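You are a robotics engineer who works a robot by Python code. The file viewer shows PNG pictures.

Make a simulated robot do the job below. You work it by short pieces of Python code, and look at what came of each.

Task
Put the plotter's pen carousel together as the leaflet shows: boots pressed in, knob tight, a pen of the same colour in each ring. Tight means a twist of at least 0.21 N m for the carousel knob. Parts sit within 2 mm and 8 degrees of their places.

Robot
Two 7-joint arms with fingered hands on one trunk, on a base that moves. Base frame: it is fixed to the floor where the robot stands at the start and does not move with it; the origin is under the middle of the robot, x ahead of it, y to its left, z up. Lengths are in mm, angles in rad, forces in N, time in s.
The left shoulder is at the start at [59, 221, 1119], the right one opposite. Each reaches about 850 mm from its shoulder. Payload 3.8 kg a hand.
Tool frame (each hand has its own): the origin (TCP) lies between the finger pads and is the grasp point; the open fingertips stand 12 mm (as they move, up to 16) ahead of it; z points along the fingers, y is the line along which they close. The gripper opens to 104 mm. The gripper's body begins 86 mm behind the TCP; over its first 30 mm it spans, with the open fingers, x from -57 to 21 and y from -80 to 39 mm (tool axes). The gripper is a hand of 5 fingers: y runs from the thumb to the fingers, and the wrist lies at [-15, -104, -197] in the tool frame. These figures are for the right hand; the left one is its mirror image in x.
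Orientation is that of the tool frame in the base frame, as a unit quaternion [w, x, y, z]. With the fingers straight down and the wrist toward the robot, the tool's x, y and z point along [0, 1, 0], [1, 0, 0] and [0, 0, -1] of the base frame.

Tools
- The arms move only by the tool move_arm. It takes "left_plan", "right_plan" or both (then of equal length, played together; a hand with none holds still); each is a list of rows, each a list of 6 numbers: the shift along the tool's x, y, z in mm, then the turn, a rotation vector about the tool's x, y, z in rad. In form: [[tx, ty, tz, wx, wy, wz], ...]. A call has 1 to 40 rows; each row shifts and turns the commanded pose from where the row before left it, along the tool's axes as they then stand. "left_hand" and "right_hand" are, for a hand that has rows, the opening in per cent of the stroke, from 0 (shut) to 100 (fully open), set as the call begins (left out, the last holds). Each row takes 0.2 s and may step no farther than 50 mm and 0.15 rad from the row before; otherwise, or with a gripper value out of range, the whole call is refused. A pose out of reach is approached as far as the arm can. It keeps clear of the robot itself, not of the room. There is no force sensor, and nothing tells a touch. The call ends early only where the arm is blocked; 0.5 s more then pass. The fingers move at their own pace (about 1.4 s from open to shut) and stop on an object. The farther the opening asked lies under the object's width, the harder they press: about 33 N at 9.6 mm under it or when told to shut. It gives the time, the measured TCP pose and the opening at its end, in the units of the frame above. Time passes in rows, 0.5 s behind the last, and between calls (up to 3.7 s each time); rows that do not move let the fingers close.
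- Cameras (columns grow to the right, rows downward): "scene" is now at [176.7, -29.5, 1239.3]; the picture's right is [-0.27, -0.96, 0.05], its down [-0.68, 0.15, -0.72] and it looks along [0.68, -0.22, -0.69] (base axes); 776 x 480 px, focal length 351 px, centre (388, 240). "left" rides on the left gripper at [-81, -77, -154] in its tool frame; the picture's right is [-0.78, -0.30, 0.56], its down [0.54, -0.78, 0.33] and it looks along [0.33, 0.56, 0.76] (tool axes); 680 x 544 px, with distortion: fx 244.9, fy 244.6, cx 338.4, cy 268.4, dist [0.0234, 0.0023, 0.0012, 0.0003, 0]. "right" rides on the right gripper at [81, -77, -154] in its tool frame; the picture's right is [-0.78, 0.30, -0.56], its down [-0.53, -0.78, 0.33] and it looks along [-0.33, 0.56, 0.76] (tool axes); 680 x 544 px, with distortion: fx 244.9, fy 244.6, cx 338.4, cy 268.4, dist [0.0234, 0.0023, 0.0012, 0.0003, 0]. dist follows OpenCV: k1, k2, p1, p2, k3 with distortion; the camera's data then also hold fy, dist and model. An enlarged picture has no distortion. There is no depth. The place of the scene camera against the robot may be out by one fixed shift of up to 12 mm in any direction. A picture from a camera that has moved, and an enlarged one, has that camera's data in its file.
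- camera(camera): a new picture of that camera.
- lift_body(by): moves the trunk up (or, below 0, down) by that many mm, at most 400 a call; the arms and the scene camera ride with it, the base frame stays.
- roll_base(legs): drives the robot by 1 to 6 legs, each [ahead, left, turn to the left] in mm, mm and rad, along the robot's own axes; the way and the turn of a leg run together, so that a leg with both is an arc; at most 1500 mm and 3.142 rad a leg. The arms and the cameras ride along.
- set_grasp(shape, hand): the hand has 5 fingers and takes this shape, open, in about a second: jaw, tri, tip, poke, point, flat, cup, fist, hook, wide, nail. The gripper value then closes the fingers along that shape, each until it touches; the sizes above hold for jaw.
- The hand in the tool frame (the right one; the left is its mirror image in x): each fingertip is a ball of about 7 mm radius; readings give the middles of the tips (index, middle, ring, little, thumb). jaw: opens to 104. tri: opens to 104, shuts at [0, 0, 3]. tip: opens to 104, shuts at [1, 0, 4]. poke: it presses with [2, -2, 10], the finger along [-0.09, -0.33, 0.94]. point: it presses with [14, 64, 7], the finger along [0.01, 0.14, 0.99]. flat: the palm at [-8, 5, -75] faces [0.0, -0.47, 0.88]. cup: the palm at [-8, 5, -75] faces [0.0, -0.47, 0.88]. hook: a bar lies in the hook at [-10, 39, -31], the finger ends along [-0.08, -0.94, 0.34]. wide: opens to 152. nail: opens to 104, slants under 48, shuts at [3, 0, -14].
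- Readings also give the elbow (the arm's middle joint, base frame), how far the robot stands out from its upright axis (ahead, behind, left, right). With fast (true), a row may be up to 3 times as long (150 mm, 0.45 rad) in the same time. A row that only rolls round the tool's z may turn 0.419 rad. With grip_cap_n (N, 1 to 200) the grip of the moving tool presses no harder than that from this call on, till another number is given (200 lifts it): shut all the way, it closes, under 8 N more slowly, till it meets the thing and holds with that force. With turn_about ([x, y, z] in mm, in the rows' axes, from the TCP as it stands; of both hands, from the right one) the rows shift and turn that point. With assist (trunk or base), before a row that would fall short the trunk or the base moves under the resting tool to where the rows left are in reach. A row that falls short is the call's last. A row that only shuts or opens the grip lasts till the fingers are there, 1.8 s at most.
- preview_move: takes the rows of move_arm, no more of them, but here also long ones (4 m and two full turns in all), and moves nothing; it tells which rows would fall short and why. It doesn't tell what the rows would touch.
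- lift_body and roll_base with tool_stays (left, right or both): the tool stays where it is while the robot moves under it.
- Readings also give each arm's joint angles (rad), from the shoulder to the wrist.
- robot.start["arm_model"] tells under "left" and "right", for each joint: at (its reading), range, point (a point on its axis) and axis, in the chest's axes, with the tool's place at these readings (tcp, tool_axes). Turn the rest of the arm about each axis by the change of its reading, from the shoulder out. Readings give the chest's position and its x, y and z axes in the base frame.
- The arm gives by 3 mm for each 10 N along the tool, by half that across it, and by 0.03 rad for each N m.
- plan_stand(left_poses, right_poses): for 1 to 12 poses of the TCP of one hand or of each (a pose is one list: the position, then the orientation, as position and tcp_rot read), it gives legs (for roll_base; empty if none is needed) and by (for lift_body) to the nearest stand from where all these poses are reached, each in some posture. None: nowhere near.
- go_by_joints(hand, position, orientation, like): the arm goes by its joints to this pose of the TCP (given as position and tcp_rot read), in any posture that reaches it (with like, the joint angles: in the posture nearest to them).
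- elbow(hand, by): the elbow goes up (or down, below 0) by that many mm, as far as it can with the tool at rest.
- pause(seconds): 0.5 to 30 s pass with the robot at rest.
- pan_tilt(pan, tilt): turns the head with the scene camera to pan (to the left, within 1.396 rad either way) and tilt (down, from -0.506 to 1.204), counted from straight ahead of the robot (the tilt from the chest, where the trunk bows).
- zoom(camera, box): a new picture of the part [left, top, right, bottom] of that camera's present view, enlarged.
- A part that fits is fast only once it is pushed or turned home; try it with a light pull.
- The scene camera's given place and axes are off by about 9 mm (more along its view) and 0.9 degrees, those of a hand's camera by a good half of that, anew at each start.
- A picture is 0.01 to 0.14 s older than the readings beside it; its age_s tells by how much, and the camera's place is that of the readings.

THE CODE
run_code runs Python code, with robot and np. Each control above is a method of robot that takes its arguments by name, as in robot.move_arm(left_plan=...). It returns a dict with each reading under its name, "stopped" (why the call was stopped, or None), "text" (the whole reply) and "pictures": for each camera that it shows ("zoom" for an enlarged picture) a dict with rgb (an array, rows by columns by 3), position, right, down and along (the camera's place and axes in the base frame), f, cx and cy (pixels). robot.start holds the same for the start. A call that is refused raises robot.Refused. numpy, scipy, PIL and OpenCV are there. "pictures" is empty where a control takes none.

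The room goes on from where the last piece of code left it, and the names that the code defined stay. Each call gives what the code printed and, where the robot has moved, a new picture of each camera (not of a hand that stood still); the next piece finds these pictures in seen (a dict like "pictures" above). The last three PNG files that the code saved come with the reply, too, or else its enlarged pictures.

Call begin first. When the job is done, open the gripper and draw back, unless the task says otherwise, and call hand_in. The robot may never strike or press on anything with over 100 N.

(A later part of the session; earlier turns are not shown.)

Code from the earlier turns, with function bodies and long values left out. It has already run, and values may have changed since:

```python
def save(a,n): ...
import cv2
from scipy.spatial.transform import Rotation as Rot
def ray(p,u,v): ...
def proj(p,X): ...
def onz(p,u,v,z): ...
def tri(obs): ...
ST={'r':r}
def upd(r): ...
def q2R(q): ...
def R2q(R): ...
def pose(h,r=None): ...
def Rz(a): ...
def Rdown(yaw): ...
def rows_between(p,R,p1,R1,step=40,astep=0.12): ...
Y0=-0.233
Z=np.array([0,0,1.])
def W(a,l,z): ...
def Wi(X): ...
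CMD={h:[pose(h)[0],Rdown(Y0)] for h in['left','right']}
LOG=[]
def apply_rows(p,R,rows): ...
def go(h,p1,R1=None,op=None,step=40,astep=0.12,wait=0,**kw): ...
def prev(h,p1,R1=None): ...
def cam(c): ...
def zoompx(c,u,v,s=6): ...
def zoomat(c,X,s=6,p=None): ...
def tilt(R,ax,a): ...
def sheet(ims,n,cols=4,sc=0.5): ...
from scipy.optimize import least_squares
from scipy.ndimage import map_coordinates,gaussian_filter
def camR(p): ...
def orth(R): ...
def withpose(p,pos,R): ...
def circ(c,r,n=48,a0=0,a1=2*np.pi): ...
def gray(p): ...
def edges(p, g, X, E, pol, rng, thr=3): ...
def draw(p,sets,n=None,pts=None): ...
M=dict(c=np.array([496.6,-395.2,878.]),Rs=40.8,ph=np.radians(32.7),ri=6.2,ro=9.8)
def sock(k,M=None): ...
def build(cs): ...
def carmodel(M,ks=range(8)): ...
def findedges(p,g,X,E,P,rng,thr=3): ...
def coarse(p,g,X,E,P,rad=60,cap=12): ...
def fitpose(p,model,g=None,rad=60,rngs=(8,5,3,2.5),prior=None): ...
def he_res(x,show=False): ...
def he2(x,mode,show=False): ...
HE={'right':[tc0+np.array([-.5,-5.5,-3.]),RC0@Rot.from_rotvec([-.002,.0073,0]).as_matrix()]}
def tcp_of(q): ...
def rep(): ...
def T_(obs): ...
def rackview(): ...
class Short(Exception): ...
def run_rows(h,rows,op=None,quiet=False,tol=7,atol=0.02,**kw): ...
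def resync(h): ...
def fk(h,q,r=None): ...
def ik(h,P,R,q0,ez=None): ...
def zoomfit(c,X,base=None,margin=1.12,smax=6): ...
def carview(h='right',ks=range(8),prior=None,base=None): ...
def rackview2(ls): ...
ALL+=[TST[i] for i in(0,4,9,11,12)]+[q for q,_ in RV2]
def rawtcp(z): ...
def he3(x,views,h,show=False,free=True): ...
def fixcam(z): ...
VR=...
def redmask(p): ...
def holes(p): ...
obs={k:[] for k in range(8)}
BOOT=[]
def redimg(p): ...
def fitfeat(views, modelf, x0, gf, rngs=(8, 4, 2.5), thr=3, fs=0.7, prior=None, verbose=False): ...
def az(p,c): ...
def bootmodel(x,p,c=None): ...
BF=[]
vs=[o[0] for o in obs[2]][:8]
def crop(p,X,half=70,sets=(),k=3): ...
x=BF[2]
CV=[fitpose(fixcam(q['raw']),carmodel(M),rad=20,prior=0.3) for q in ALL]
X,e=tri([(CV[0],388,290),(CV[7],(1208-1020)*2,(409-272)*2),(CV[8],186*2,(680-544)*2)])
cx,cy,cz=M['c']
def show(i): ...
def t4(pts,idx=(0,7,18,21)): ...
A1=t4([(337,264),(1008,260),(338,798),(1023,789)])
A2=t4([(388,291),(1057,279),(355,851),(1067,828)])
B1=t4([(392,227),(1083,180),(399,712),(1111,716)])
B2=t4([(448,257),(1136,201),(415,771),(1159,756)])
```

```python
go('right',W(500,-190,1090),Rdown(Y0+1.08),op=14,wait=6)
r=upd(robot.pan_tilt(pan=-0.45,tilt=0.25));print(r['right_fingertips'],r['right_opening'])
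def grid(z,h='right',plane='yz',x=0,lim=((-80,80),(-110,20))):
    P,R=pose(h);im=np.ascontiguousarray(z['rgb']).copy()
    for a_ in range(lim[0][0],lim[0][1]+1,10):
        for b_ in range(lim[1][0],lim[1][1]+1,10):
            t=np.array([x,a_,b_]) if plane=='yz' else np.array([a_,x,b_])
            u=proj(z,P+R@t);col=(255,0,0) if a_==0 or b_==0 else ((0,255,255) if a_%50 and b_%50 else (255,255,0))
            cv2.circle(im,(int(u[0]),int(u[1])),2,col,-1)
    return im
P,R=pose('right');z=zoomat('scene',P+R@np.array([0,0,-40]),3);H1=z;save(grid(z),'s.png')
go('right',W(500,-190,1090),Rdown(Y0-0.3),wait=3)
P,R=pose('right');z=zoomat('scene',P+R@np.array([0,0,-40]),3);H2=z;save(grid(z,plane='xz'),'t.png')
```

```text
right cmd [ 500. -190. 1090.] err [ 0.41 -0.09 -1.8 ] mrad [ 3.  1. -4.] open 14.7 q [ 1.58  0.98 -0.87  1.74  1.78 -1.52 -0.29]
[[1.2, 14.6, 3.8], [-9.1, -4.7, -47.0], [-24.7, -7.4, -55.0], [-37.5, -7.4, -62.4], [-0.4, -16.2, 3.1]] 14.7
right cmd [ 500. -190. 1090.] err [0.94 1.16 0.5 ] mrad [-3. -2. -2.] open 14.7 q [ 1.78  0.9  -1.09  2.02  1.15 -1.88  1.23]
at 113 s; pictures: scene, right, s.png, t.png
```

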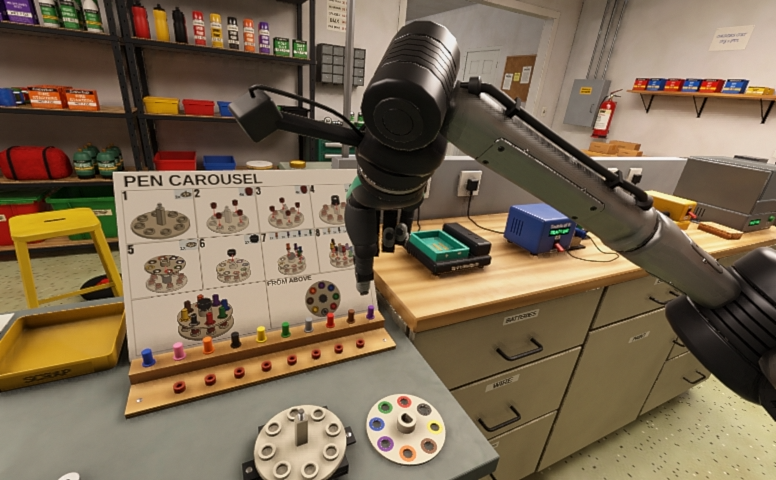

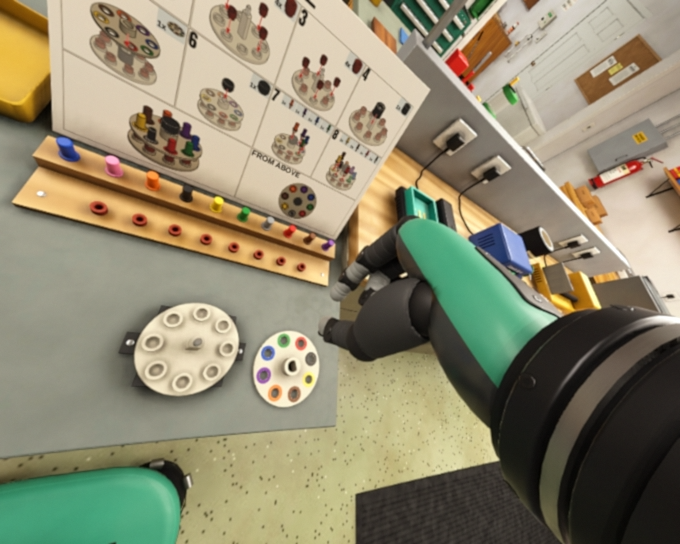

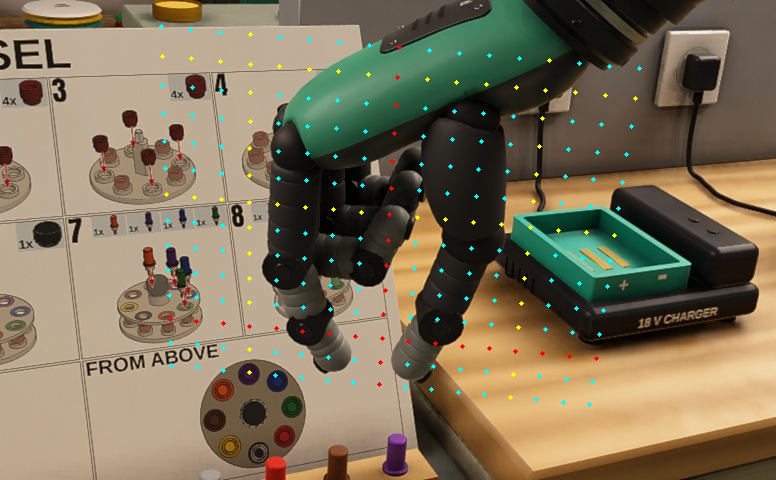

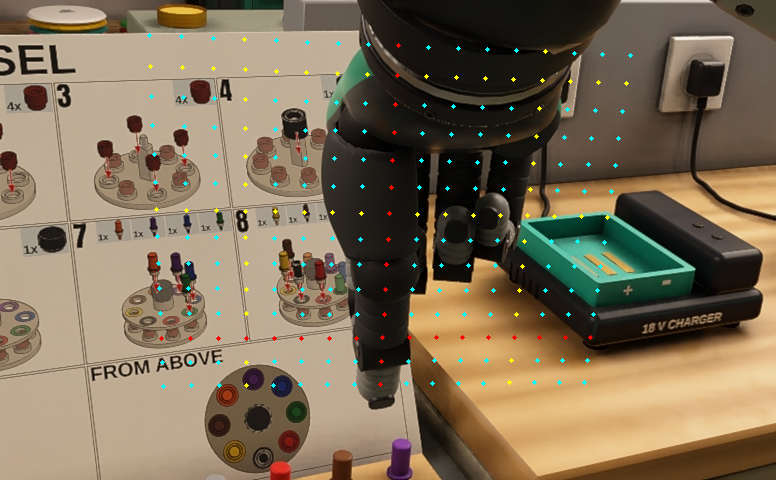

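```python
def colimg(col):
    col=np.array(col,float);col/=np.linalg.norm(col)
    def gf(p):
        key='_c%s'%str(col.round(2))
        if key not in p:
            a=gaussian_filter(p['rgb'].astype(float),(0.8,0.8,0))+3
            p[key]=np.degrees(np.arccos(np.clip((a@col)/np.linalg.norm(a,axis=2),-1,1)))*5
        return p[key]
    return gf
sheet([crop(VR[i],W(685,68,900),110,[circ(W(685,68,912),6,30)[0],circ(W(685,68,892),8,30)[0]],2) for i in(0,3,6,9,18)],'s.png',3,1)
```

```text
at 113 s; pictures: s.png
```

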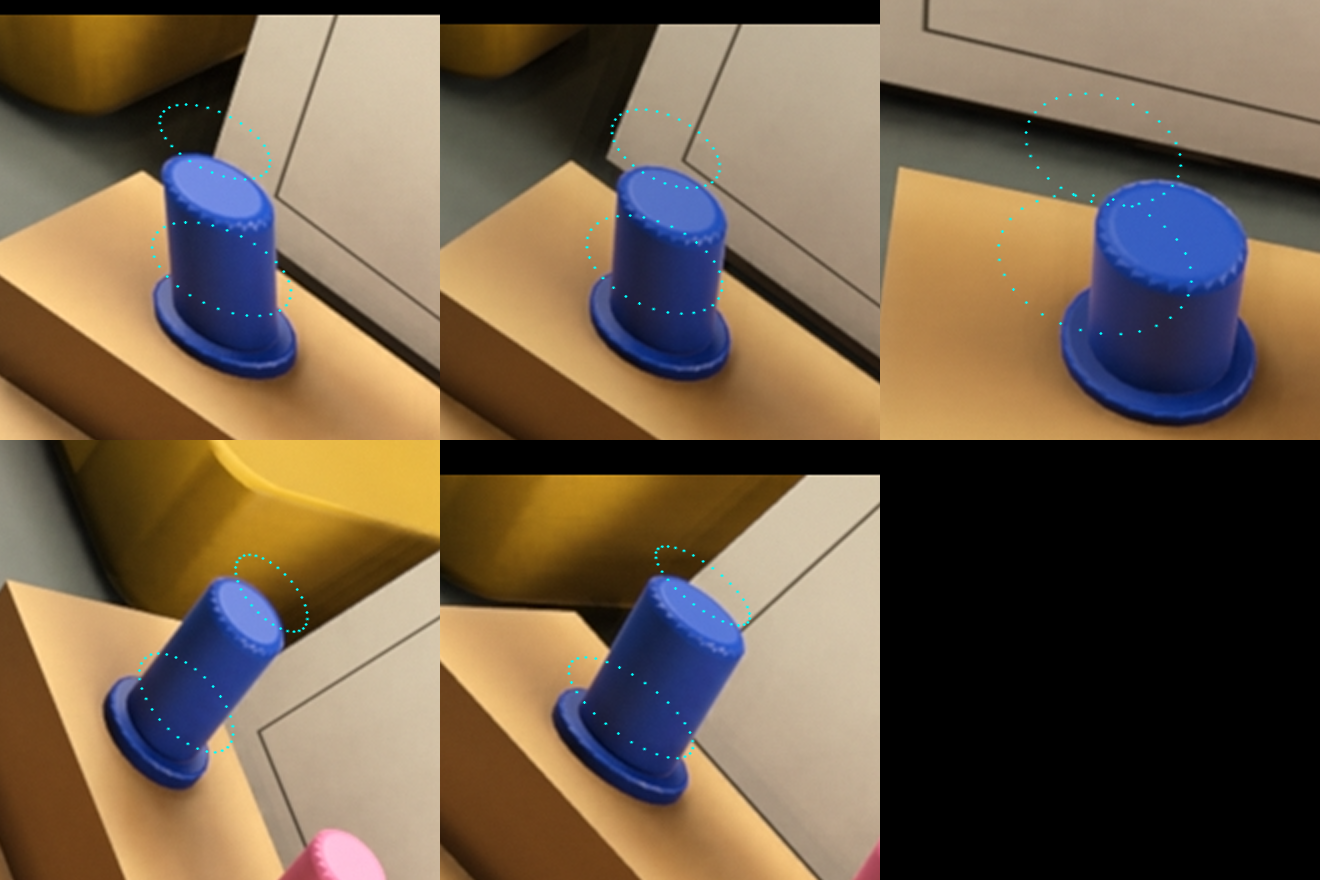

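```python
idx=(0,3,6,9,18)
def uncrop(i,u,v):
    p=VR[idx[i]];c=proj(p,W(685,68,900));return (p,c[0]+((u%440)-220)/2,c[1]+((v%440)-220)/2)
X,e=tri([uncrop(i,*p) for i,p in enumerate([(218,188),(671,201),(1171,229),(248,614),(697,613)])]);print(Wi(X),e)
Xc,e=tri([uncrop(i,*p) for i,p in [(0,(143,171)),(1,(571,161)),(2,(899,167)),(4,(577,611))]]);print('block back corner',Wi(Xc),e)
def penmodel(x,p):
    a0=az(p,x[:3])
    Xs,Es,Ps=build([([x[0],x[1],x[2]-0.5],x[3]-0.2,1,24,a0-1.3,a0+1.3),([x[0],x[1],x[4]+0.4],x[5]-0.1,1,24,a0+np.pi-1.3,a0+np.pi+1.3)])
    return Xs,Es,Ps
vs=[VR[i] for i in idx]
x,md,n,O=fitfeat(vs,penmodel,[X[0],X[1],X[2],6,X[2]-22,8.2],colimg([40,70,170]),rngs=(10,5,2.5));print(Wi(x[:3]),x[3:],md,n);PB=x
sheet([crop(p,x[:3]-10*Z,110,[penmodel(x,p)[0]],2) for p in vs],'s.png',3,1)
```

```text
[677.25  62.28 912.91] [0.06 0.15 0.1  0.18 0.19]
block back corner [692.05  84.4  891.12] [0.22 0.06 0.26 0.24]
[676.89  61.84 914.07] [  5.48 890.73   8.31] 0.4797200018720263 236
at 113 s; pictures: s.png
```

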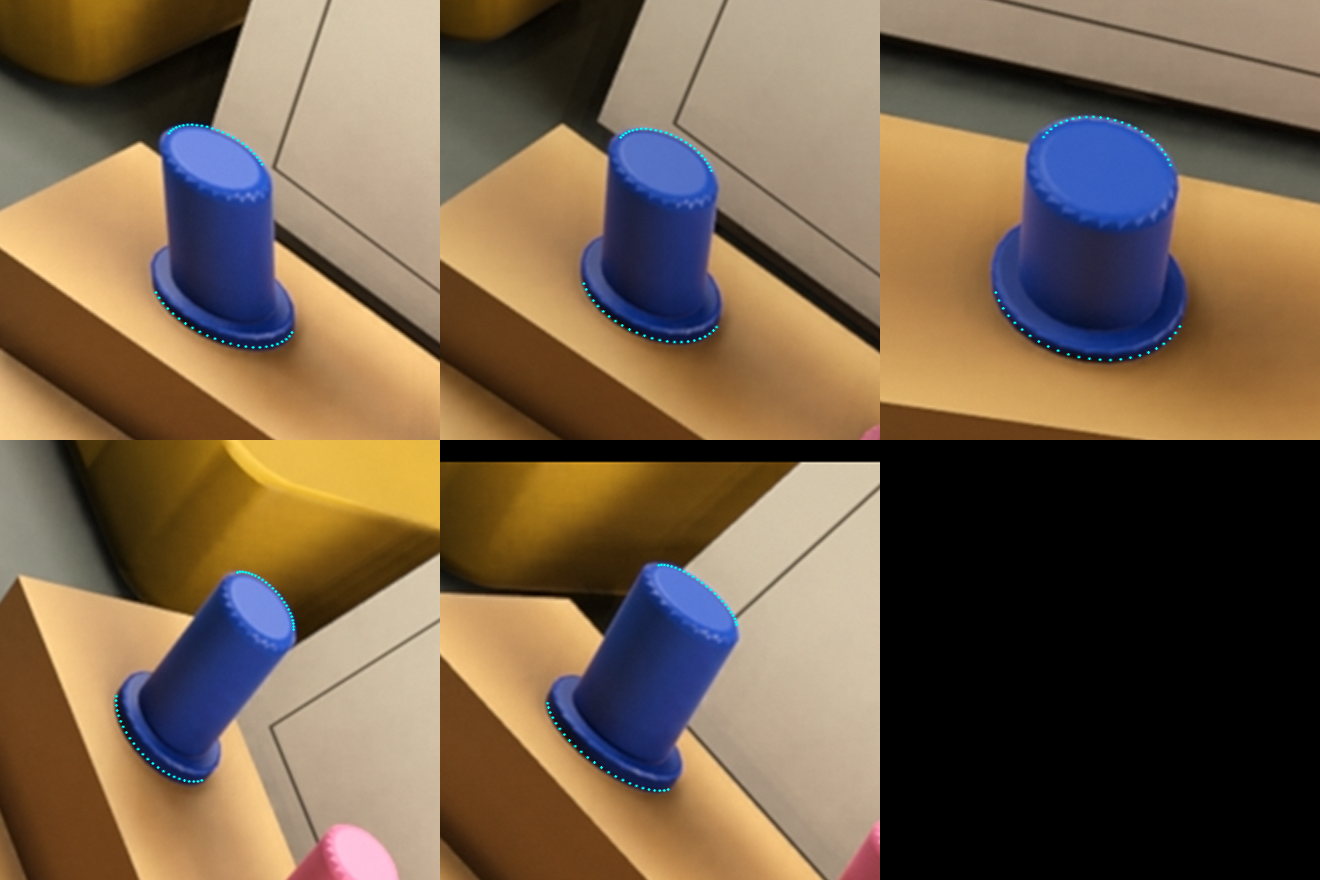

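```python
BOOT=[np.array([x[0],x[1],881.1]) for x in BF];BR=7.25
PENN=['blue','pink','orange','black','yellow','green','grey','red','brown','purple']
dB=(BOOT[7]-BOOT[0])/7
PEN={n:W(677.2,62.2,913)+dB*i for i,n in enumerate(PENN)}
def handmask_ok(p,X,h):
    # True where the point is not hidden by the own hand (sphere model)
    return np.ones(len(X),bool)
def locate(items,sp=0.6,sr=1.3,rngs=(9,5,2.5),rad=0,w=0.25):
    # items: [(zoom, modelf(p)->(X,E,P), gf)] from one pose
    z0=fixcam(items[0][0]);pos0=z0['position'];R00=camR(z0);x=np.zeros(6)
    def cp(y): return pos0+y[:3],Rot.from_rotvec(y[3:]/1000).as_matrix()@R00
    if rad:
        z,mf,gf=items[0];q=withpose(z,*cp(x));X,E,P=mf(q);_,dx,dy=coarse(q,gf(z),X,E,P,rad)
        d=(X.mean(0)-pos0)@R00[:,2];x[:3]=-(R00[:,0]*dx+R00[:,1]*dy)*d/z['f']
    for rng in rngs:
        O=[]
        for z,mf,gf in items:
            q=withpose(z,*cp(x));X,E,P=mf(q);f,n,ok=findedges(q,gf(z),X,E,P,rng);O.append((X[ok],f[ok],n[ok]))
        def raw(y): return np.concatenate([((np.atleast_2d(proj(withpose(z,*cp(y)),X))-f)*n).sum(1) for (z,_,_),(X,f,n) in zip(items,O) if len(X)])
        def res(y):
            e=raw(y);k=0.7 if rng<4 else 2.0
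            e=np.sign(e)*k*np.sqrt(np.log1p((e/k)**2))
            return np.r_[e*w/0.5,y[:3]/sp,y[3:]/sr]
        x=least_squares(res,x).x
    e=raw(x);qs=[withpose(z,*cp(x)) for z,_,_ in items]
    P,R=tcp_of(qs[0])
    return dict(P=P,R=R,qs=qs,med=np.median(abs(e)),inl=int((abs(e)<1).sum()),n=len(e),dx=x,O=O)
def bootmf(cs):
    def mf(p):
        ms=[bootmodel(np.array([c[0],c[1],c[2],BR,c[2]-9]),p) for c in cs]
        return tuple(np.concatenate([m[i] for m in ms]) for i in range(3))
    return mf
def tcpzoom(h,off=(0,0,10),s=6):
    t=np.array(off,float)-HE[h][0];c=HE[h][1].T@t
    return zoompx(h,338.4+244.9*c[0]/c[2],268.4+244.6*c[1]/c[2],s)
r=upd(robot.pan_tilt(pan=-0.25,tilt=0.65))
YP=Y0-0.78
go('right',np.r_[BOOT[0][:2],960],Rdown(YP),op=24,wait=1)
go('right',np.r_[BOOT[0][:2],900],Rdown(YP),step=15,wait=2)
z=tcpzoom('right',(0,0,15),5)
L=locate([(z,bootmf(BOOT[:2]),redimg)],rad=30);print(L['P']-BOOT[0],L['med'],L['inl'],L['n'],L['dx'],ST['r']['right_fingertips'])
def ballpts(q,c,r=7):
    d=c-q['position'];d/=np.linalg.norm(d);e1=np.cross(d,Z);e1/=np.linalg.norm(e1);e2=np.cross(d,e1);t=np.linspace(0,2*np.pi,40)
    return c+r*(np.cos(t)[:,None]*e1+np.sin(t)[:,None]*e2)
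def tips(L,h='right',ids=(0,4)): return [ballpts(L['qs'][0],L['P']+L['R']@np.array(ST['r'][h+'_fingertips'][i])) for i in ids]
draw(L['qs'][0],[bootmf(BOOT[:2])(L['qs'][0])[0]]+tips(L),'s.png')
z2=zoomat('scene',BOOT[0]+15*Z,6);save(z2['rgb'],'t.png')
```

```text
right cmd [628.94  22.17 960.  ] err [ 0.67 -4.    0.7 ] mrad [2. 1. 2.] open 22.6 q [ 1.79 -0.03 -1.52  0.99  0.95 -1.76  1.71]
right cmd [628.94  22.17 900.  ] err [ 1.68  1.28 -0.2 ] mrad [2. 1. 2.] open 22.6 q [ 1.69 -0.04 -1.56  0.97  0.89 -1.69  1.76]
[ 1.61 -1.04 19.01] 0.24893047782885597 97 97 [-0.03 -0.8   0.48 -1.15  0.12  0.32] [[-0.1, 19.4, 4.1], [-9.1, -4.7, -47.0], [-24.7, -7.4, -55.0], [-37.5, -7.4, -62.4], [-0.1, -20.5, 2.9]]
at 118 s; pictures: scene, right, s.png, t.png
```

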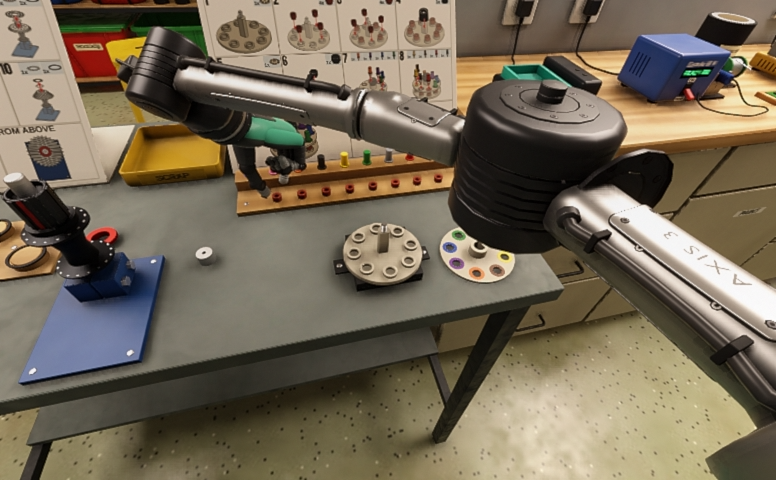

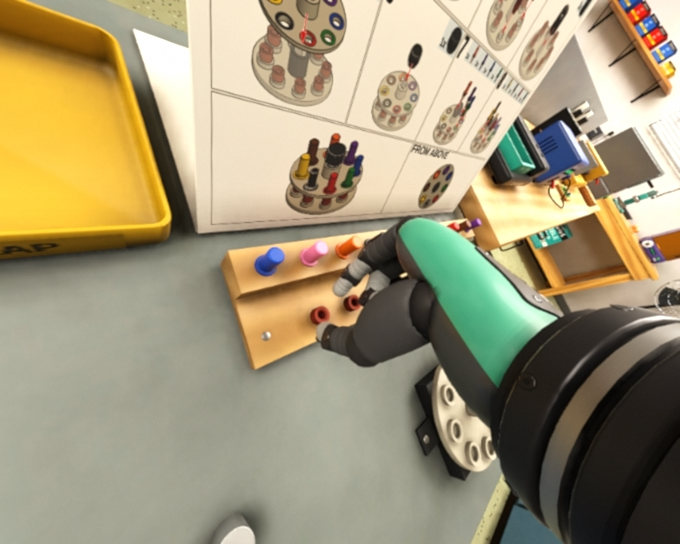

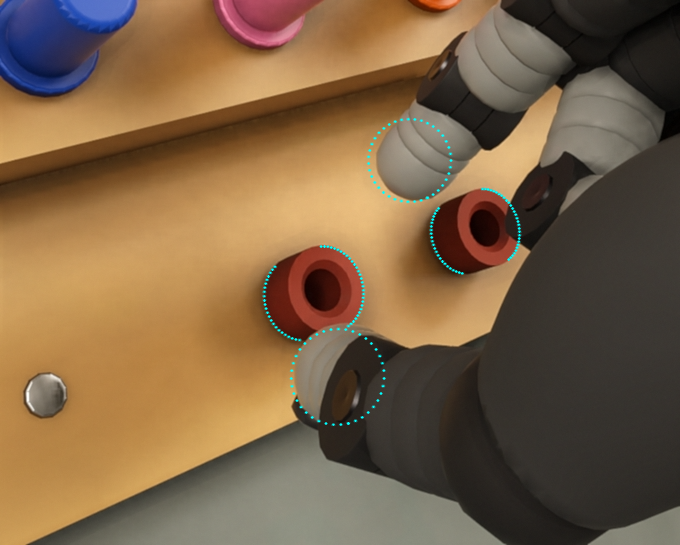

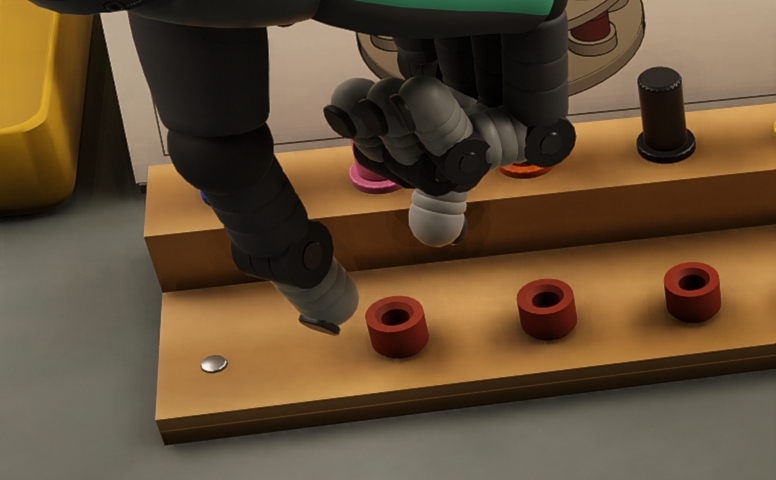

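```python
def nudge(h,d,wait=1,step=10,quiet=True,op=None,**kw):
    p,R=CMD[h];rows=rows_between(p,R,p+np.array(d,float),R,step)+[[0.]*6]*wait
    return run_rows(h,rows,op,quiet=quiet,**kw)
def lookboot(k):
    z=tcpzoom('right',(0,0,8),6);return locate([(z,bootmf([BOOT[k]]),redimg)],rad=20)
tgt=np.r_[BOOT[0][:2],890];nudge('right',tgt-L['P'])
L=lookboot(0);print(L['P']-BOOT[0],L['med'],L['inl'],L['n'])
tgt=np.r_[BOOT[0][:2],885];nudge('right',tgt-L['P'])
ims=[]
for i in range(5):
    L=lookboot(0);print('cmd z',CMD['right'][0][2].round(1),'vis',L['P']-BOOT[0],'meas z',pose('right')[0][2],L['med'].round(2),L['inl'],L['n'],proj(L['qs'][0],BOOT[0]),ST['r']['right_fingertips'][0],ST['r']['right_fingertips'][4])
    ims.append(crop(L['qs'][0],BOOT[0],130,[bootmf([BOOT[0]])(L['qs'][0])[0]],1))
    if i<4: nudge('right',[0,0,-1])
sheet(ims,'s.png',5,1)
z2=zoomat('scene',BOOT[0],6);save(z2['rgb'],'t.png')
```

```text
[0.05 0.44 8.82] 0.4761144511563959 53 54
cmd z 885.0 vis [-1.17 -0.17  4.03] meas z 885.9 0.42 53 54 [349.7  261.47] [-0.1, 19.4, 4.1] [-0.1, -20.5, 2.9]
cmd z 884.0 vis [-1.64  1.05  3.76] meas z 884.3 0.54 39 54 [355.17 253.66] [-0.1, 19.4, 4.1] [-0.1, -20.5, 2.9]
cmd z 883.0 vis [-1.44  0.6   1.75] meas z 883.6 0.5 49 54 [361.81 253.38] [-0.1, 19.4, 4.1] [-0.1, -20.5, 2.9]
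cmd z 882.0 vis [-1.28  0.21 -0.07] meas z 881.1 0.29 50 54 [367.93 252.95] [-0.1, 19.4, 4.1] [-0.1, -20.5, 2.9]
cmd z 881.0 vis [-1.58 -0.57 -0.39] meas z 881.3 0.21 50 54 [364.15 253.23] [-0.1, 19.4, 4.1] [-0.1, -20.5, 2.9]
at 122 s; pictures: scene, right, s.png, t.png
```

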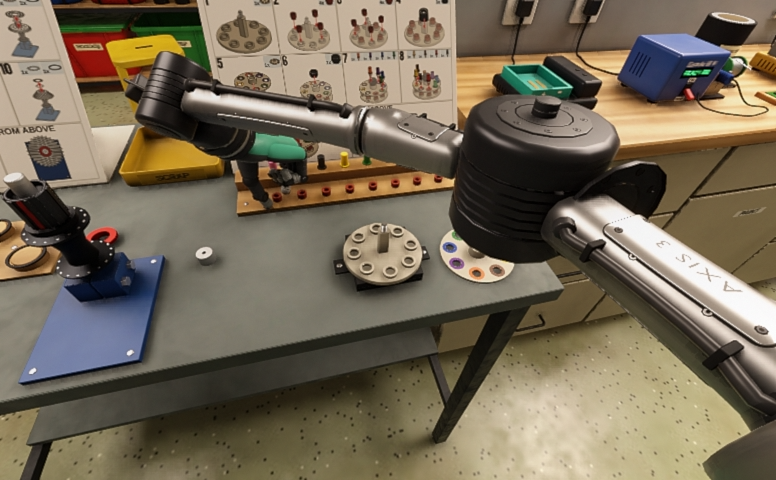

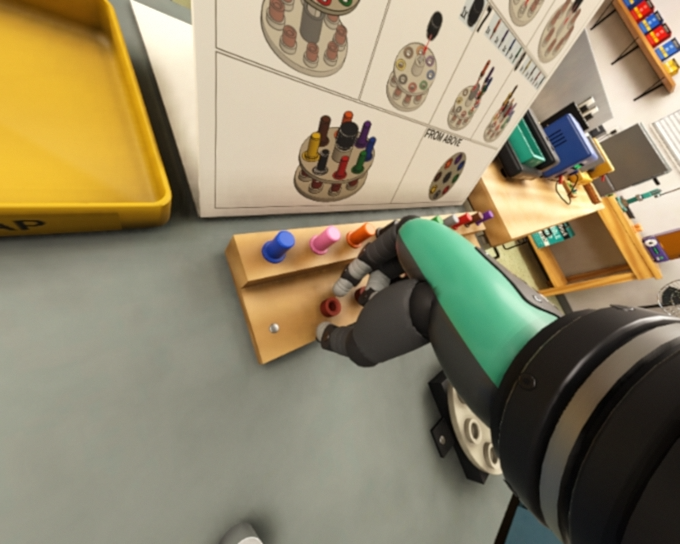

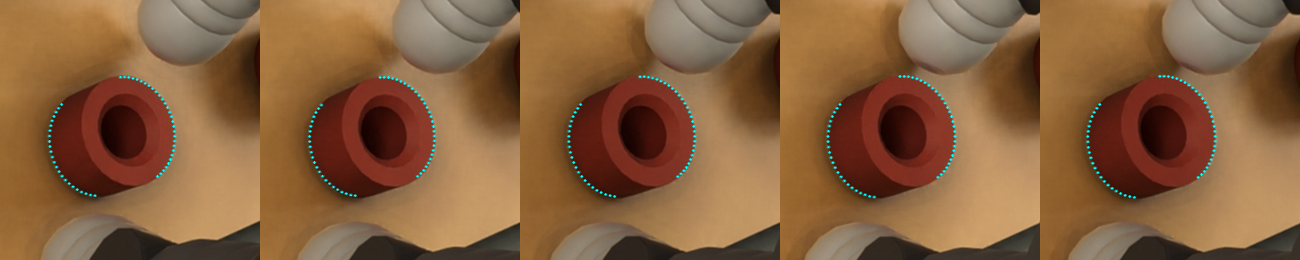

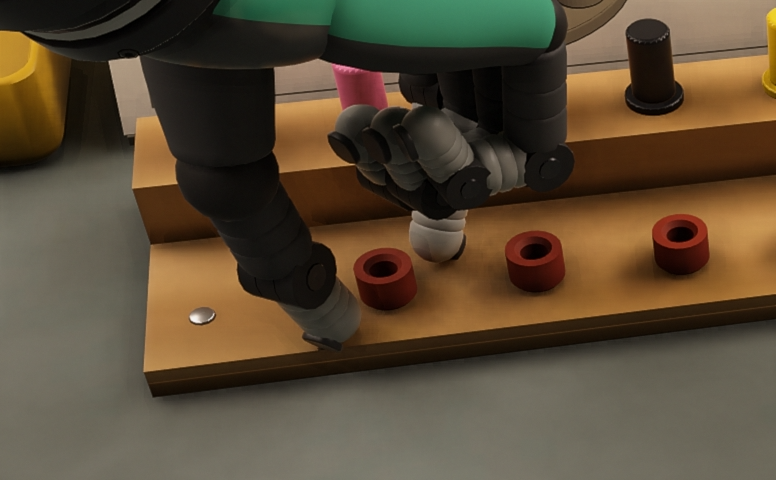

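```python
nudge('right',[1.4,0,1.3])
L=lookboot(0);print(L['P']-BOOT[0],proj(L['qs'][0],BOOT[0]))
r=run_rows('right',[[0.]*6],op=0,grip_cap_n=12)
r=run_rows('right',[[0.]*6]*2);print(r['right_fingertips'])
z=tcpzoom('right',(0,0,8),6);save(z['rgb'],'s.png');G0=z
for i in range(1): nudge('right',[0,0,30],step=5,quiet=False)
print(ST['r']['right_fingertips'])
z=tcpzoom('right',(0,0,8),6);save(z['rgb'],'t.png');G1=z
z2=zoomat('scene',pose('right')[0],6);save(z2['rgb'],'u.png')
```

```text
[-0.4  -0.8   0.53] [363.67 263.33]
right cmd [628.56  22.7  882.28] err [-0.18 -1.02 -0.58] mrad [4. 1. 2.] open 10.9 q [ 1.66 -0.04 -1.57  0.98  0.87 -1.67  1.78]
right cmd [628.56  22.7  882.28] err [-0.16 -1.12 -0.58] mrad [4. 1. 2.] open 11.5 q [ 1.66 -0.04 -1.57  0.98  0.87 -1.67  1.78]
[[1.2, 12.2, 3.8], [-8.3, -3.5, -58.0], [-24.2, -6.4, -63.5], [-36.9, -5.1, -70.3], [0.1, -12.0, 1.6]]
right cmd [628.56  22.7  912.28] err [-0.05 -0.27 -1.28] mrad [4. 1. 2.] open 11.5 q [ 1.71 -0.04 -1.56  0.98  0.91 -1.7   1.76]
[[1.2, 12.2, 3.8], [-8.3, -2.7, -58.5], [-24.5, -5.9, -64.9], [-36.9, -5.1, -70.3], [0.1, -12.0, 1.6]]
at 126 s; pictures: scene, right, s.png, t.png, u.png
```

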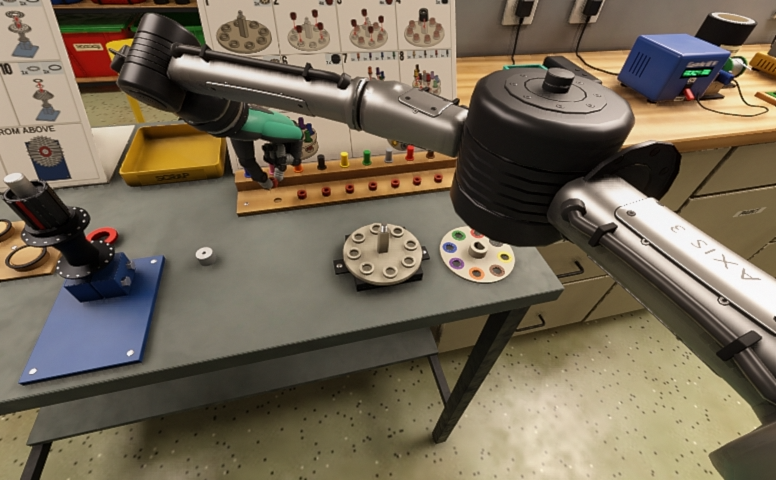

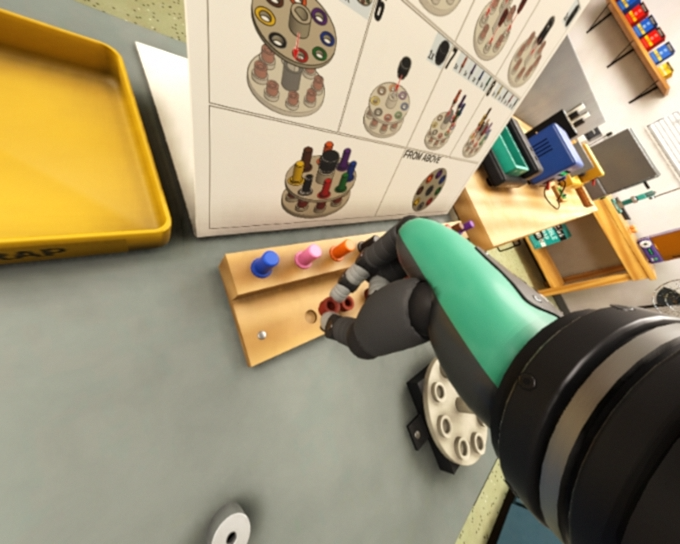

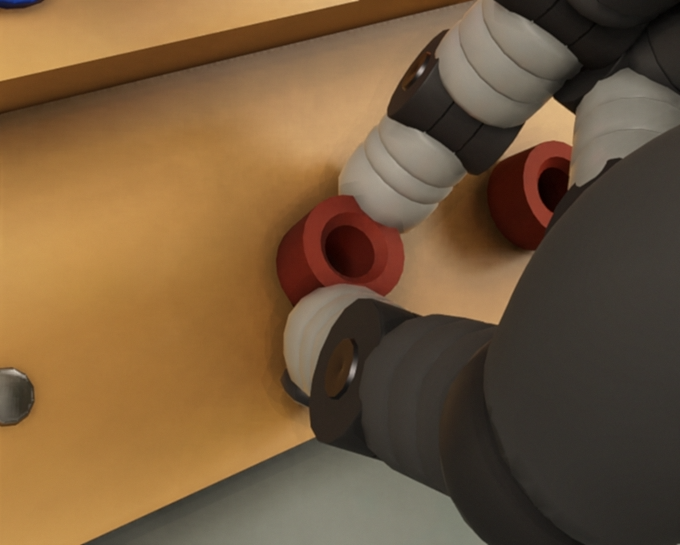

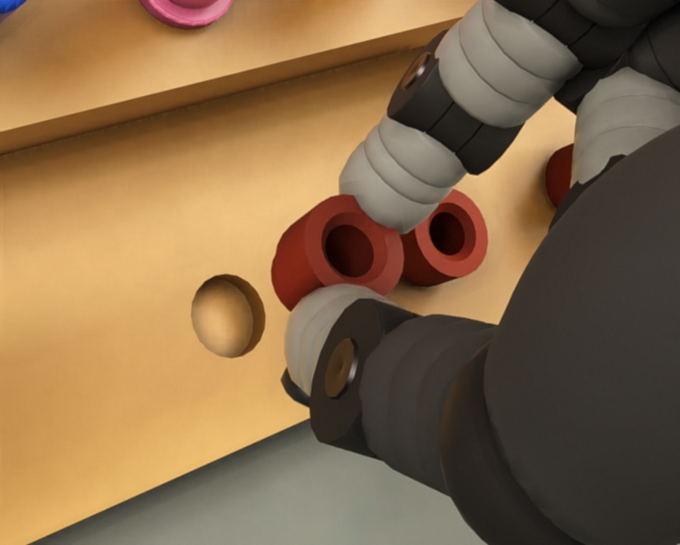

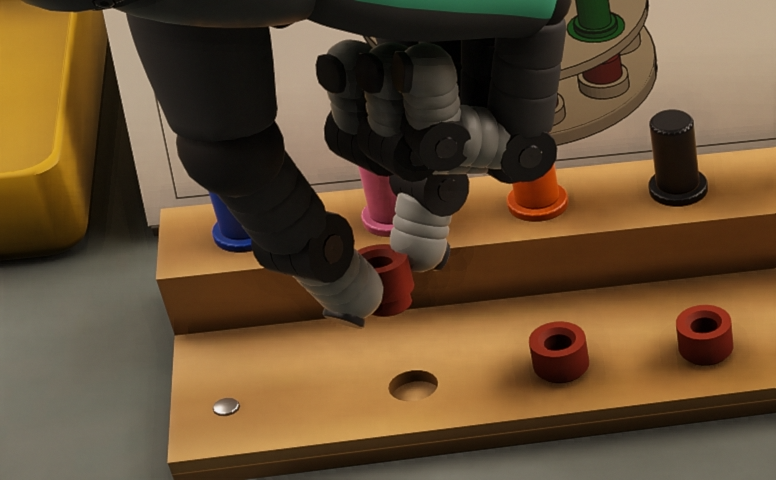

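```python
def SK(th): return int(round((th-46)/45))%8
for th in(1,46,91,136,181,226,271,316): print(th,SK(th),Wi(sock(SK(th))))
k=SK(181)
nudge('right',[0,0,48],step=25)
go('right',np.r_[sock(k)[:2],960],Rdown(YP),wait=1)
go('right',np.r_[sock(k)[:2],918],step=12,wait=2)
base=cam('right');zc=zoomfit('right',circ(M['c'],52,16)[0],base)
z=tcpzoom('right',(0,0,12),6)
z2=zoomat('scene',M['c']+10*Z,6)
```

```text
1 7 [ 521.53 -116.27  887.99]
46 0 [509.31 -88.2  887.99]
91 1 [480.82 -77.   887.99]
136 2 [452.75 -89.22 887.99]
181 3 [ 441.55 -117.71  887.99]
226 4 [ 453.77 -145.78  887.99]
271 5 [ 482.26 -156.99  887.99]
316 6 [ 510.33 -144.76  887.99]
right cmd [ 441.55 -117.71  960.  ] err [-0.5  -0.24  1.5 ] mrad [-1. -2. -5.] open 1.3 q [ 2.13  0.64 -1.83  2.17  1.32 -1.8   2.23]
right cmd [ 441.55 -117.71  918.  ] err [-0.33  1.24  0.4 ] mrad [-1. -2. -7.] open 0.0 q [ 2.08  0.62 -1.92  2.17  1.24 -1.73  2.3 ]
at 130 s; pictures: scene, right, 245_zoom.png, 246_zoom.png, 248_zoom.png
```

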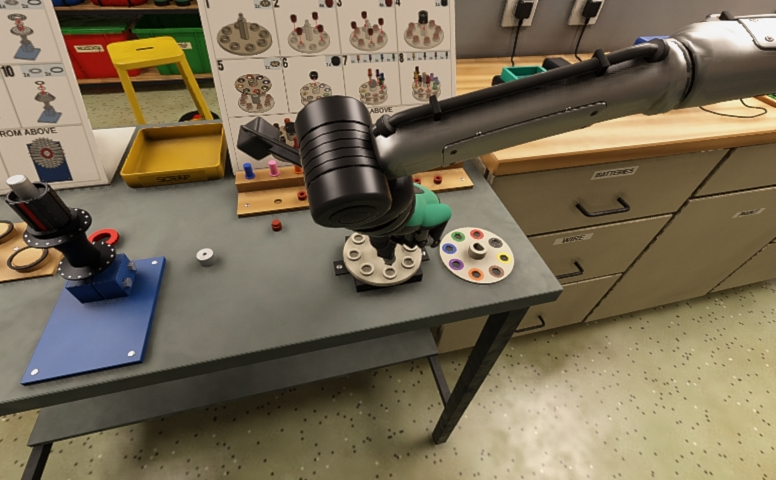

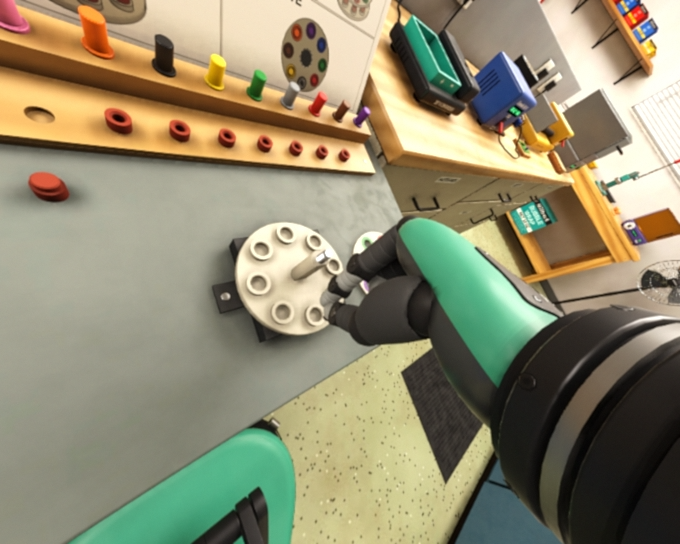

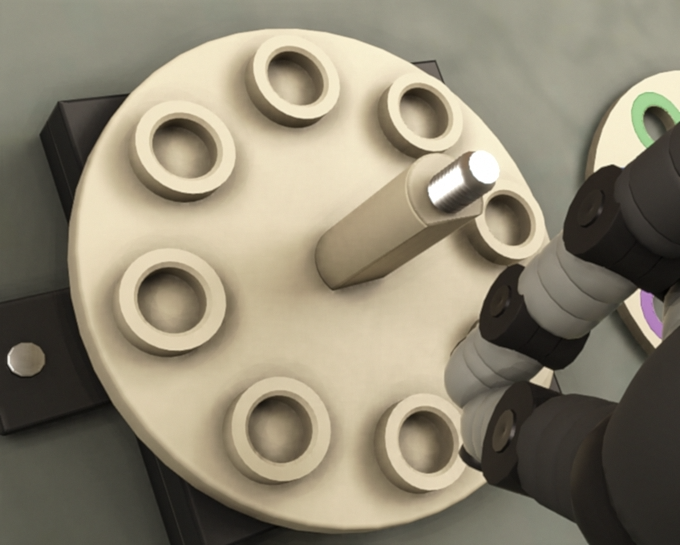

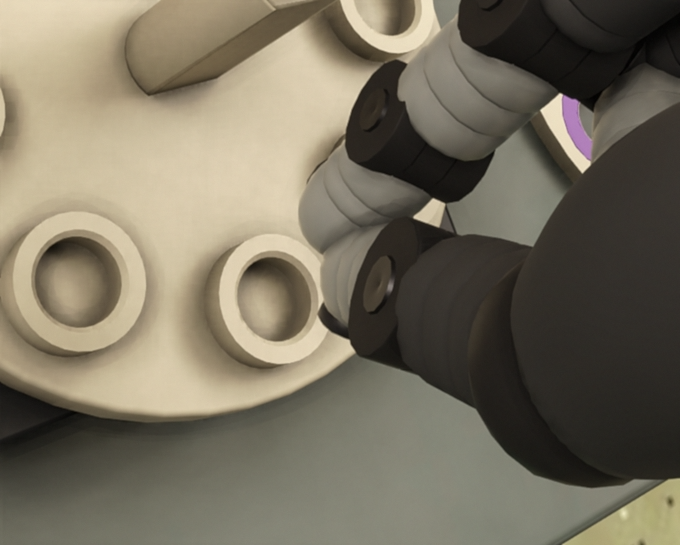

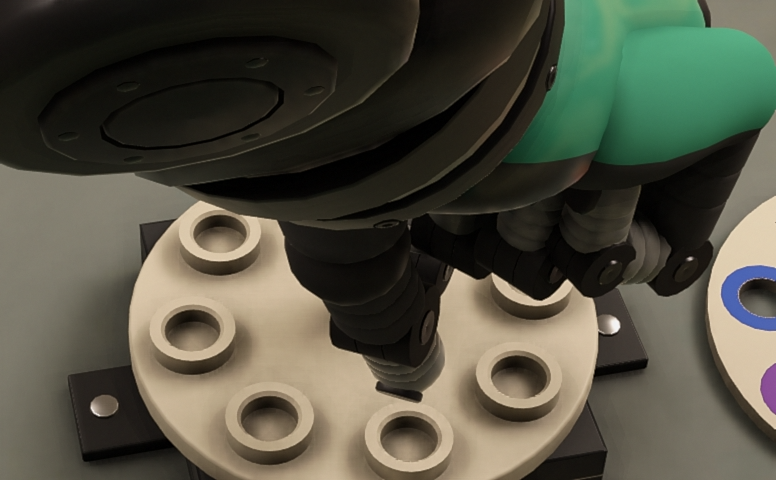

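```python
import re
for l in LOG[-6:]:
    t=l[5];print(Wi(l[1]),re.search(r'time_s: (\S+)',t).group(1),re.search(r'right_opening: (\S+)',t).group(1),re.search(r'right_fingertips: (.*)',t).group(1))
nudge('right',[0,0,50],step=20)
z2=zoompx('scene',276,226,6)
print(Wi(onz(seen['scene'],276,226,868)))
go('right',W(540,-20,960),Rdown(Y0),op=30,wait=2)
Xb=onz(seen['scene'],276,226,868)
z=zoomat('right',Xb,6)
```

```text
[628.56  22.7  882.28] 123.6 10.9 [[1.2, 12.2, 3.8], [-8.5, -2.4, -52.8], [-25.0, -6.3, -60.9], [-36.3, -7.8, -67.0], [0.1, -12.0, 1.6]]
[628.56  22.7  882.28] 124.2 11.5 [[1.2, 12.2, 3.8], [-8.3, -3.5, -58.0], [-24.2, -6.4, -63.5], [-36.9, -5.1, -70.3], [0.1, -12.0, 1.6]]
[628.56  22.7  912.28] 125.7 11.5 [[1.2, 12.2, 3.8], [-8.3, -2.7, -58.5], [-24.5, -5.9, -64.9], [-36.9, -5.1, -70.3], [0.1, -12.0, 1.6]]
[628.56  22.7  960.28] 126.7 9.8 [[0.5, 12.5, 4.2], [-8.3, -2.7, -58.5], [-24.5, -5.9, -64.9], [-36.9, -5.1, -70.3], [1.3, -12.1, 3.3]]
[ 441.55 -117.71  960.  ] 128.5 1.3 [[1.5, 7.7, 3.9], [-8.9, -3.8, -50.9], [-25.1, -7.4, -59.3], [-35.9, -8.5, -65.0], [0.3, -5.9, 2.4]]
[ 441.55 -117.71  918.  ] 130.5 0.0 [[6.7, 4.4, 3.6], [-8.9, -1.5, -58.7], [-25.2, -4.5, -66.5], [-36.6, -5.1, -70.9], [0.6, -3.1, 2.5]]
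[566.98  29.31 868.  ]
right cmd [540. -20. 960.] err [ 1.09 -0.21  1.7 ] mrad [-3. -2. -2.] open 31.0 q [ 2.06  0.51 -1.81  1.84  1.18 -1.28  1.42]
at 133 s; pictures: scene, right, 251_zoom.png, 254_zoom.png
```

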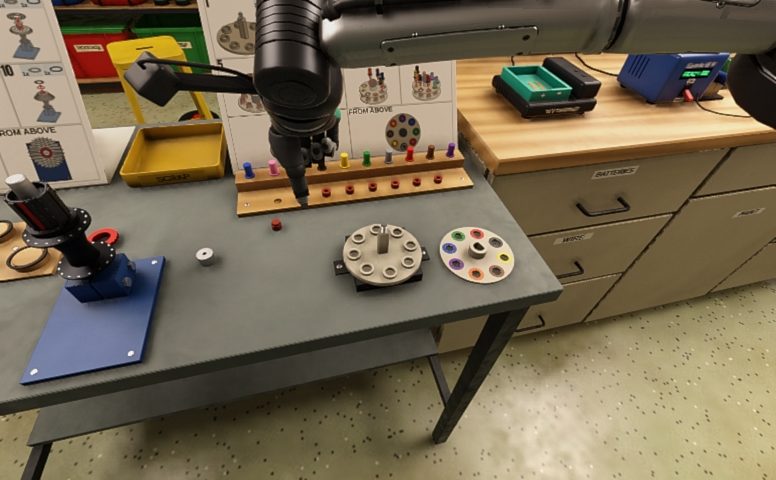

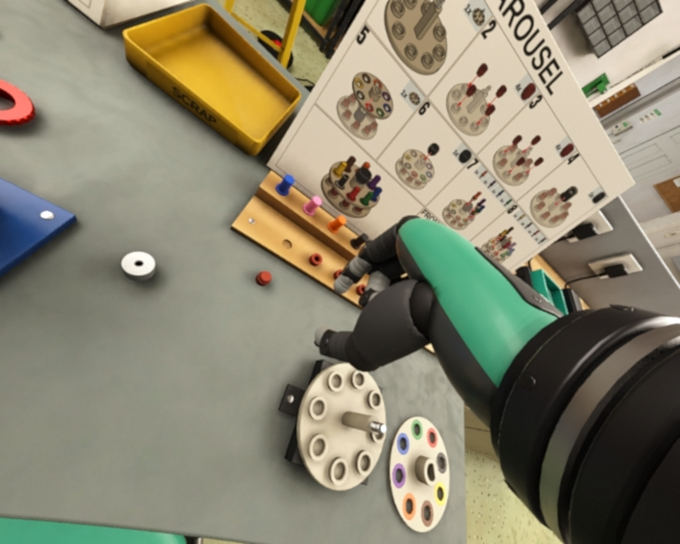

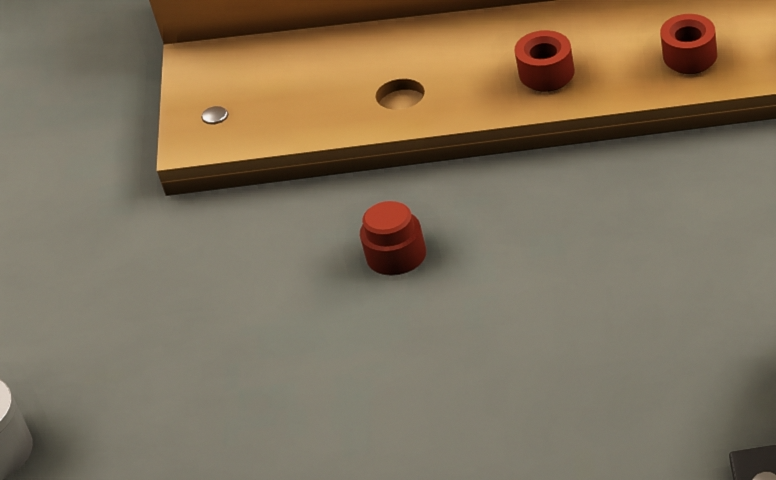

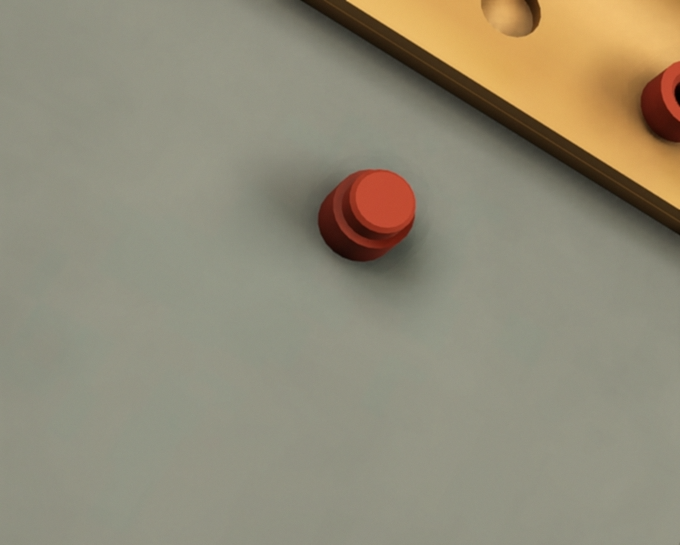

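```python
zb1=fixcam(z)
go('right',W(500,-60,960),Rdown(Y0+0.9),wait=2);zb2=fixcam(zoomat('right',Xb,6))
go('right',W(590,-50,960),Rdown(Y0-0.4),wait=2);zb3=fixcam(zoomat('right',Xb,6))
sheet([zb1['rgb'],zb2['rgb'],zb3['rgb']],'s.png',3,0.66)
go('right',W(500,-190,1090),Rdown(Y0+1.08),wait=1)
r=upd(robot.pan_tilt(pan=-0.45,tilt=0.25))
ims=[]
for sh in('tri','nail'):
    r=upd(robot.set_grasp(shape=sh,hand='right'))
    for op in(25,12):
        r=run_rows('right',[[0.]*6]*9,op=op,quiet=True);print(sh,op,r['right_opening'],r['right_fingertips'])
        P,R=pose('right');z=zoomat('scene',P+R@np.array([0,0,-25]),5);ims.append(grid(z,lim=((-60,60),(-70,20))))
sheet(ims,'t.png',2,0.9)
```

```text
right cmd [500. -60. 960.] err [ 0.83 -0.19 -0.9 ] mrad [-4. -5. -0.] open 31.0 q [ 1.98  0.87 -1.73  1.96  1.58 -0.9   0.22]
right cmd [590. -50. 960.] err [-0.34  0.93  0.9 ] mrad [ 5. -2. -6.] open 31.0 q [ 2.06  0.4  -1.83  1.6   1.21 -1.45  1.64]
right cmd [ 500. -190. 1090.] err [-0.44 -0.81 -0.7 ] mrad [ 5. -8. -2.] open 31.0 q [ 2.13  1.1  -1.55  1.76  2.05 -1.27 -0.38]
tri 25 27.4 [[8.8, 20.2, 5.5], [-9.1, 19.4, 2.9], [-25.2, -6.8, -54.9], [-36.8, -8.6, -61.9], [-0.1, -21.0, 3.7]]
tri 12 11.3 [[9.0, 13.4, 4.0], [-9.5, 12.7, 3.7], [-25.2, -6.8, -54.9], [-35.7, -8.5, -61.7], [0.3, -13.8, 2.2]]
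nail 25 26.2 [[2.0, 21.2, -15.1], [-8.5, -4.3, -47.4], [-25.2, -6.8, -54.9], [-35.7, -8.5, -61.7], [1.5, -20.1, -14.6]]
nail 12 12.5 [[2.7, 13.9, -13.6], [-8.5, -4.3, -47.4], [-25.2, -6.8, -54.9], [-35.7, -8.5, -61.7], [1.5, -13.7, -15.3]]
at 156 s; pictures: scene, right, s.png, t.png
```

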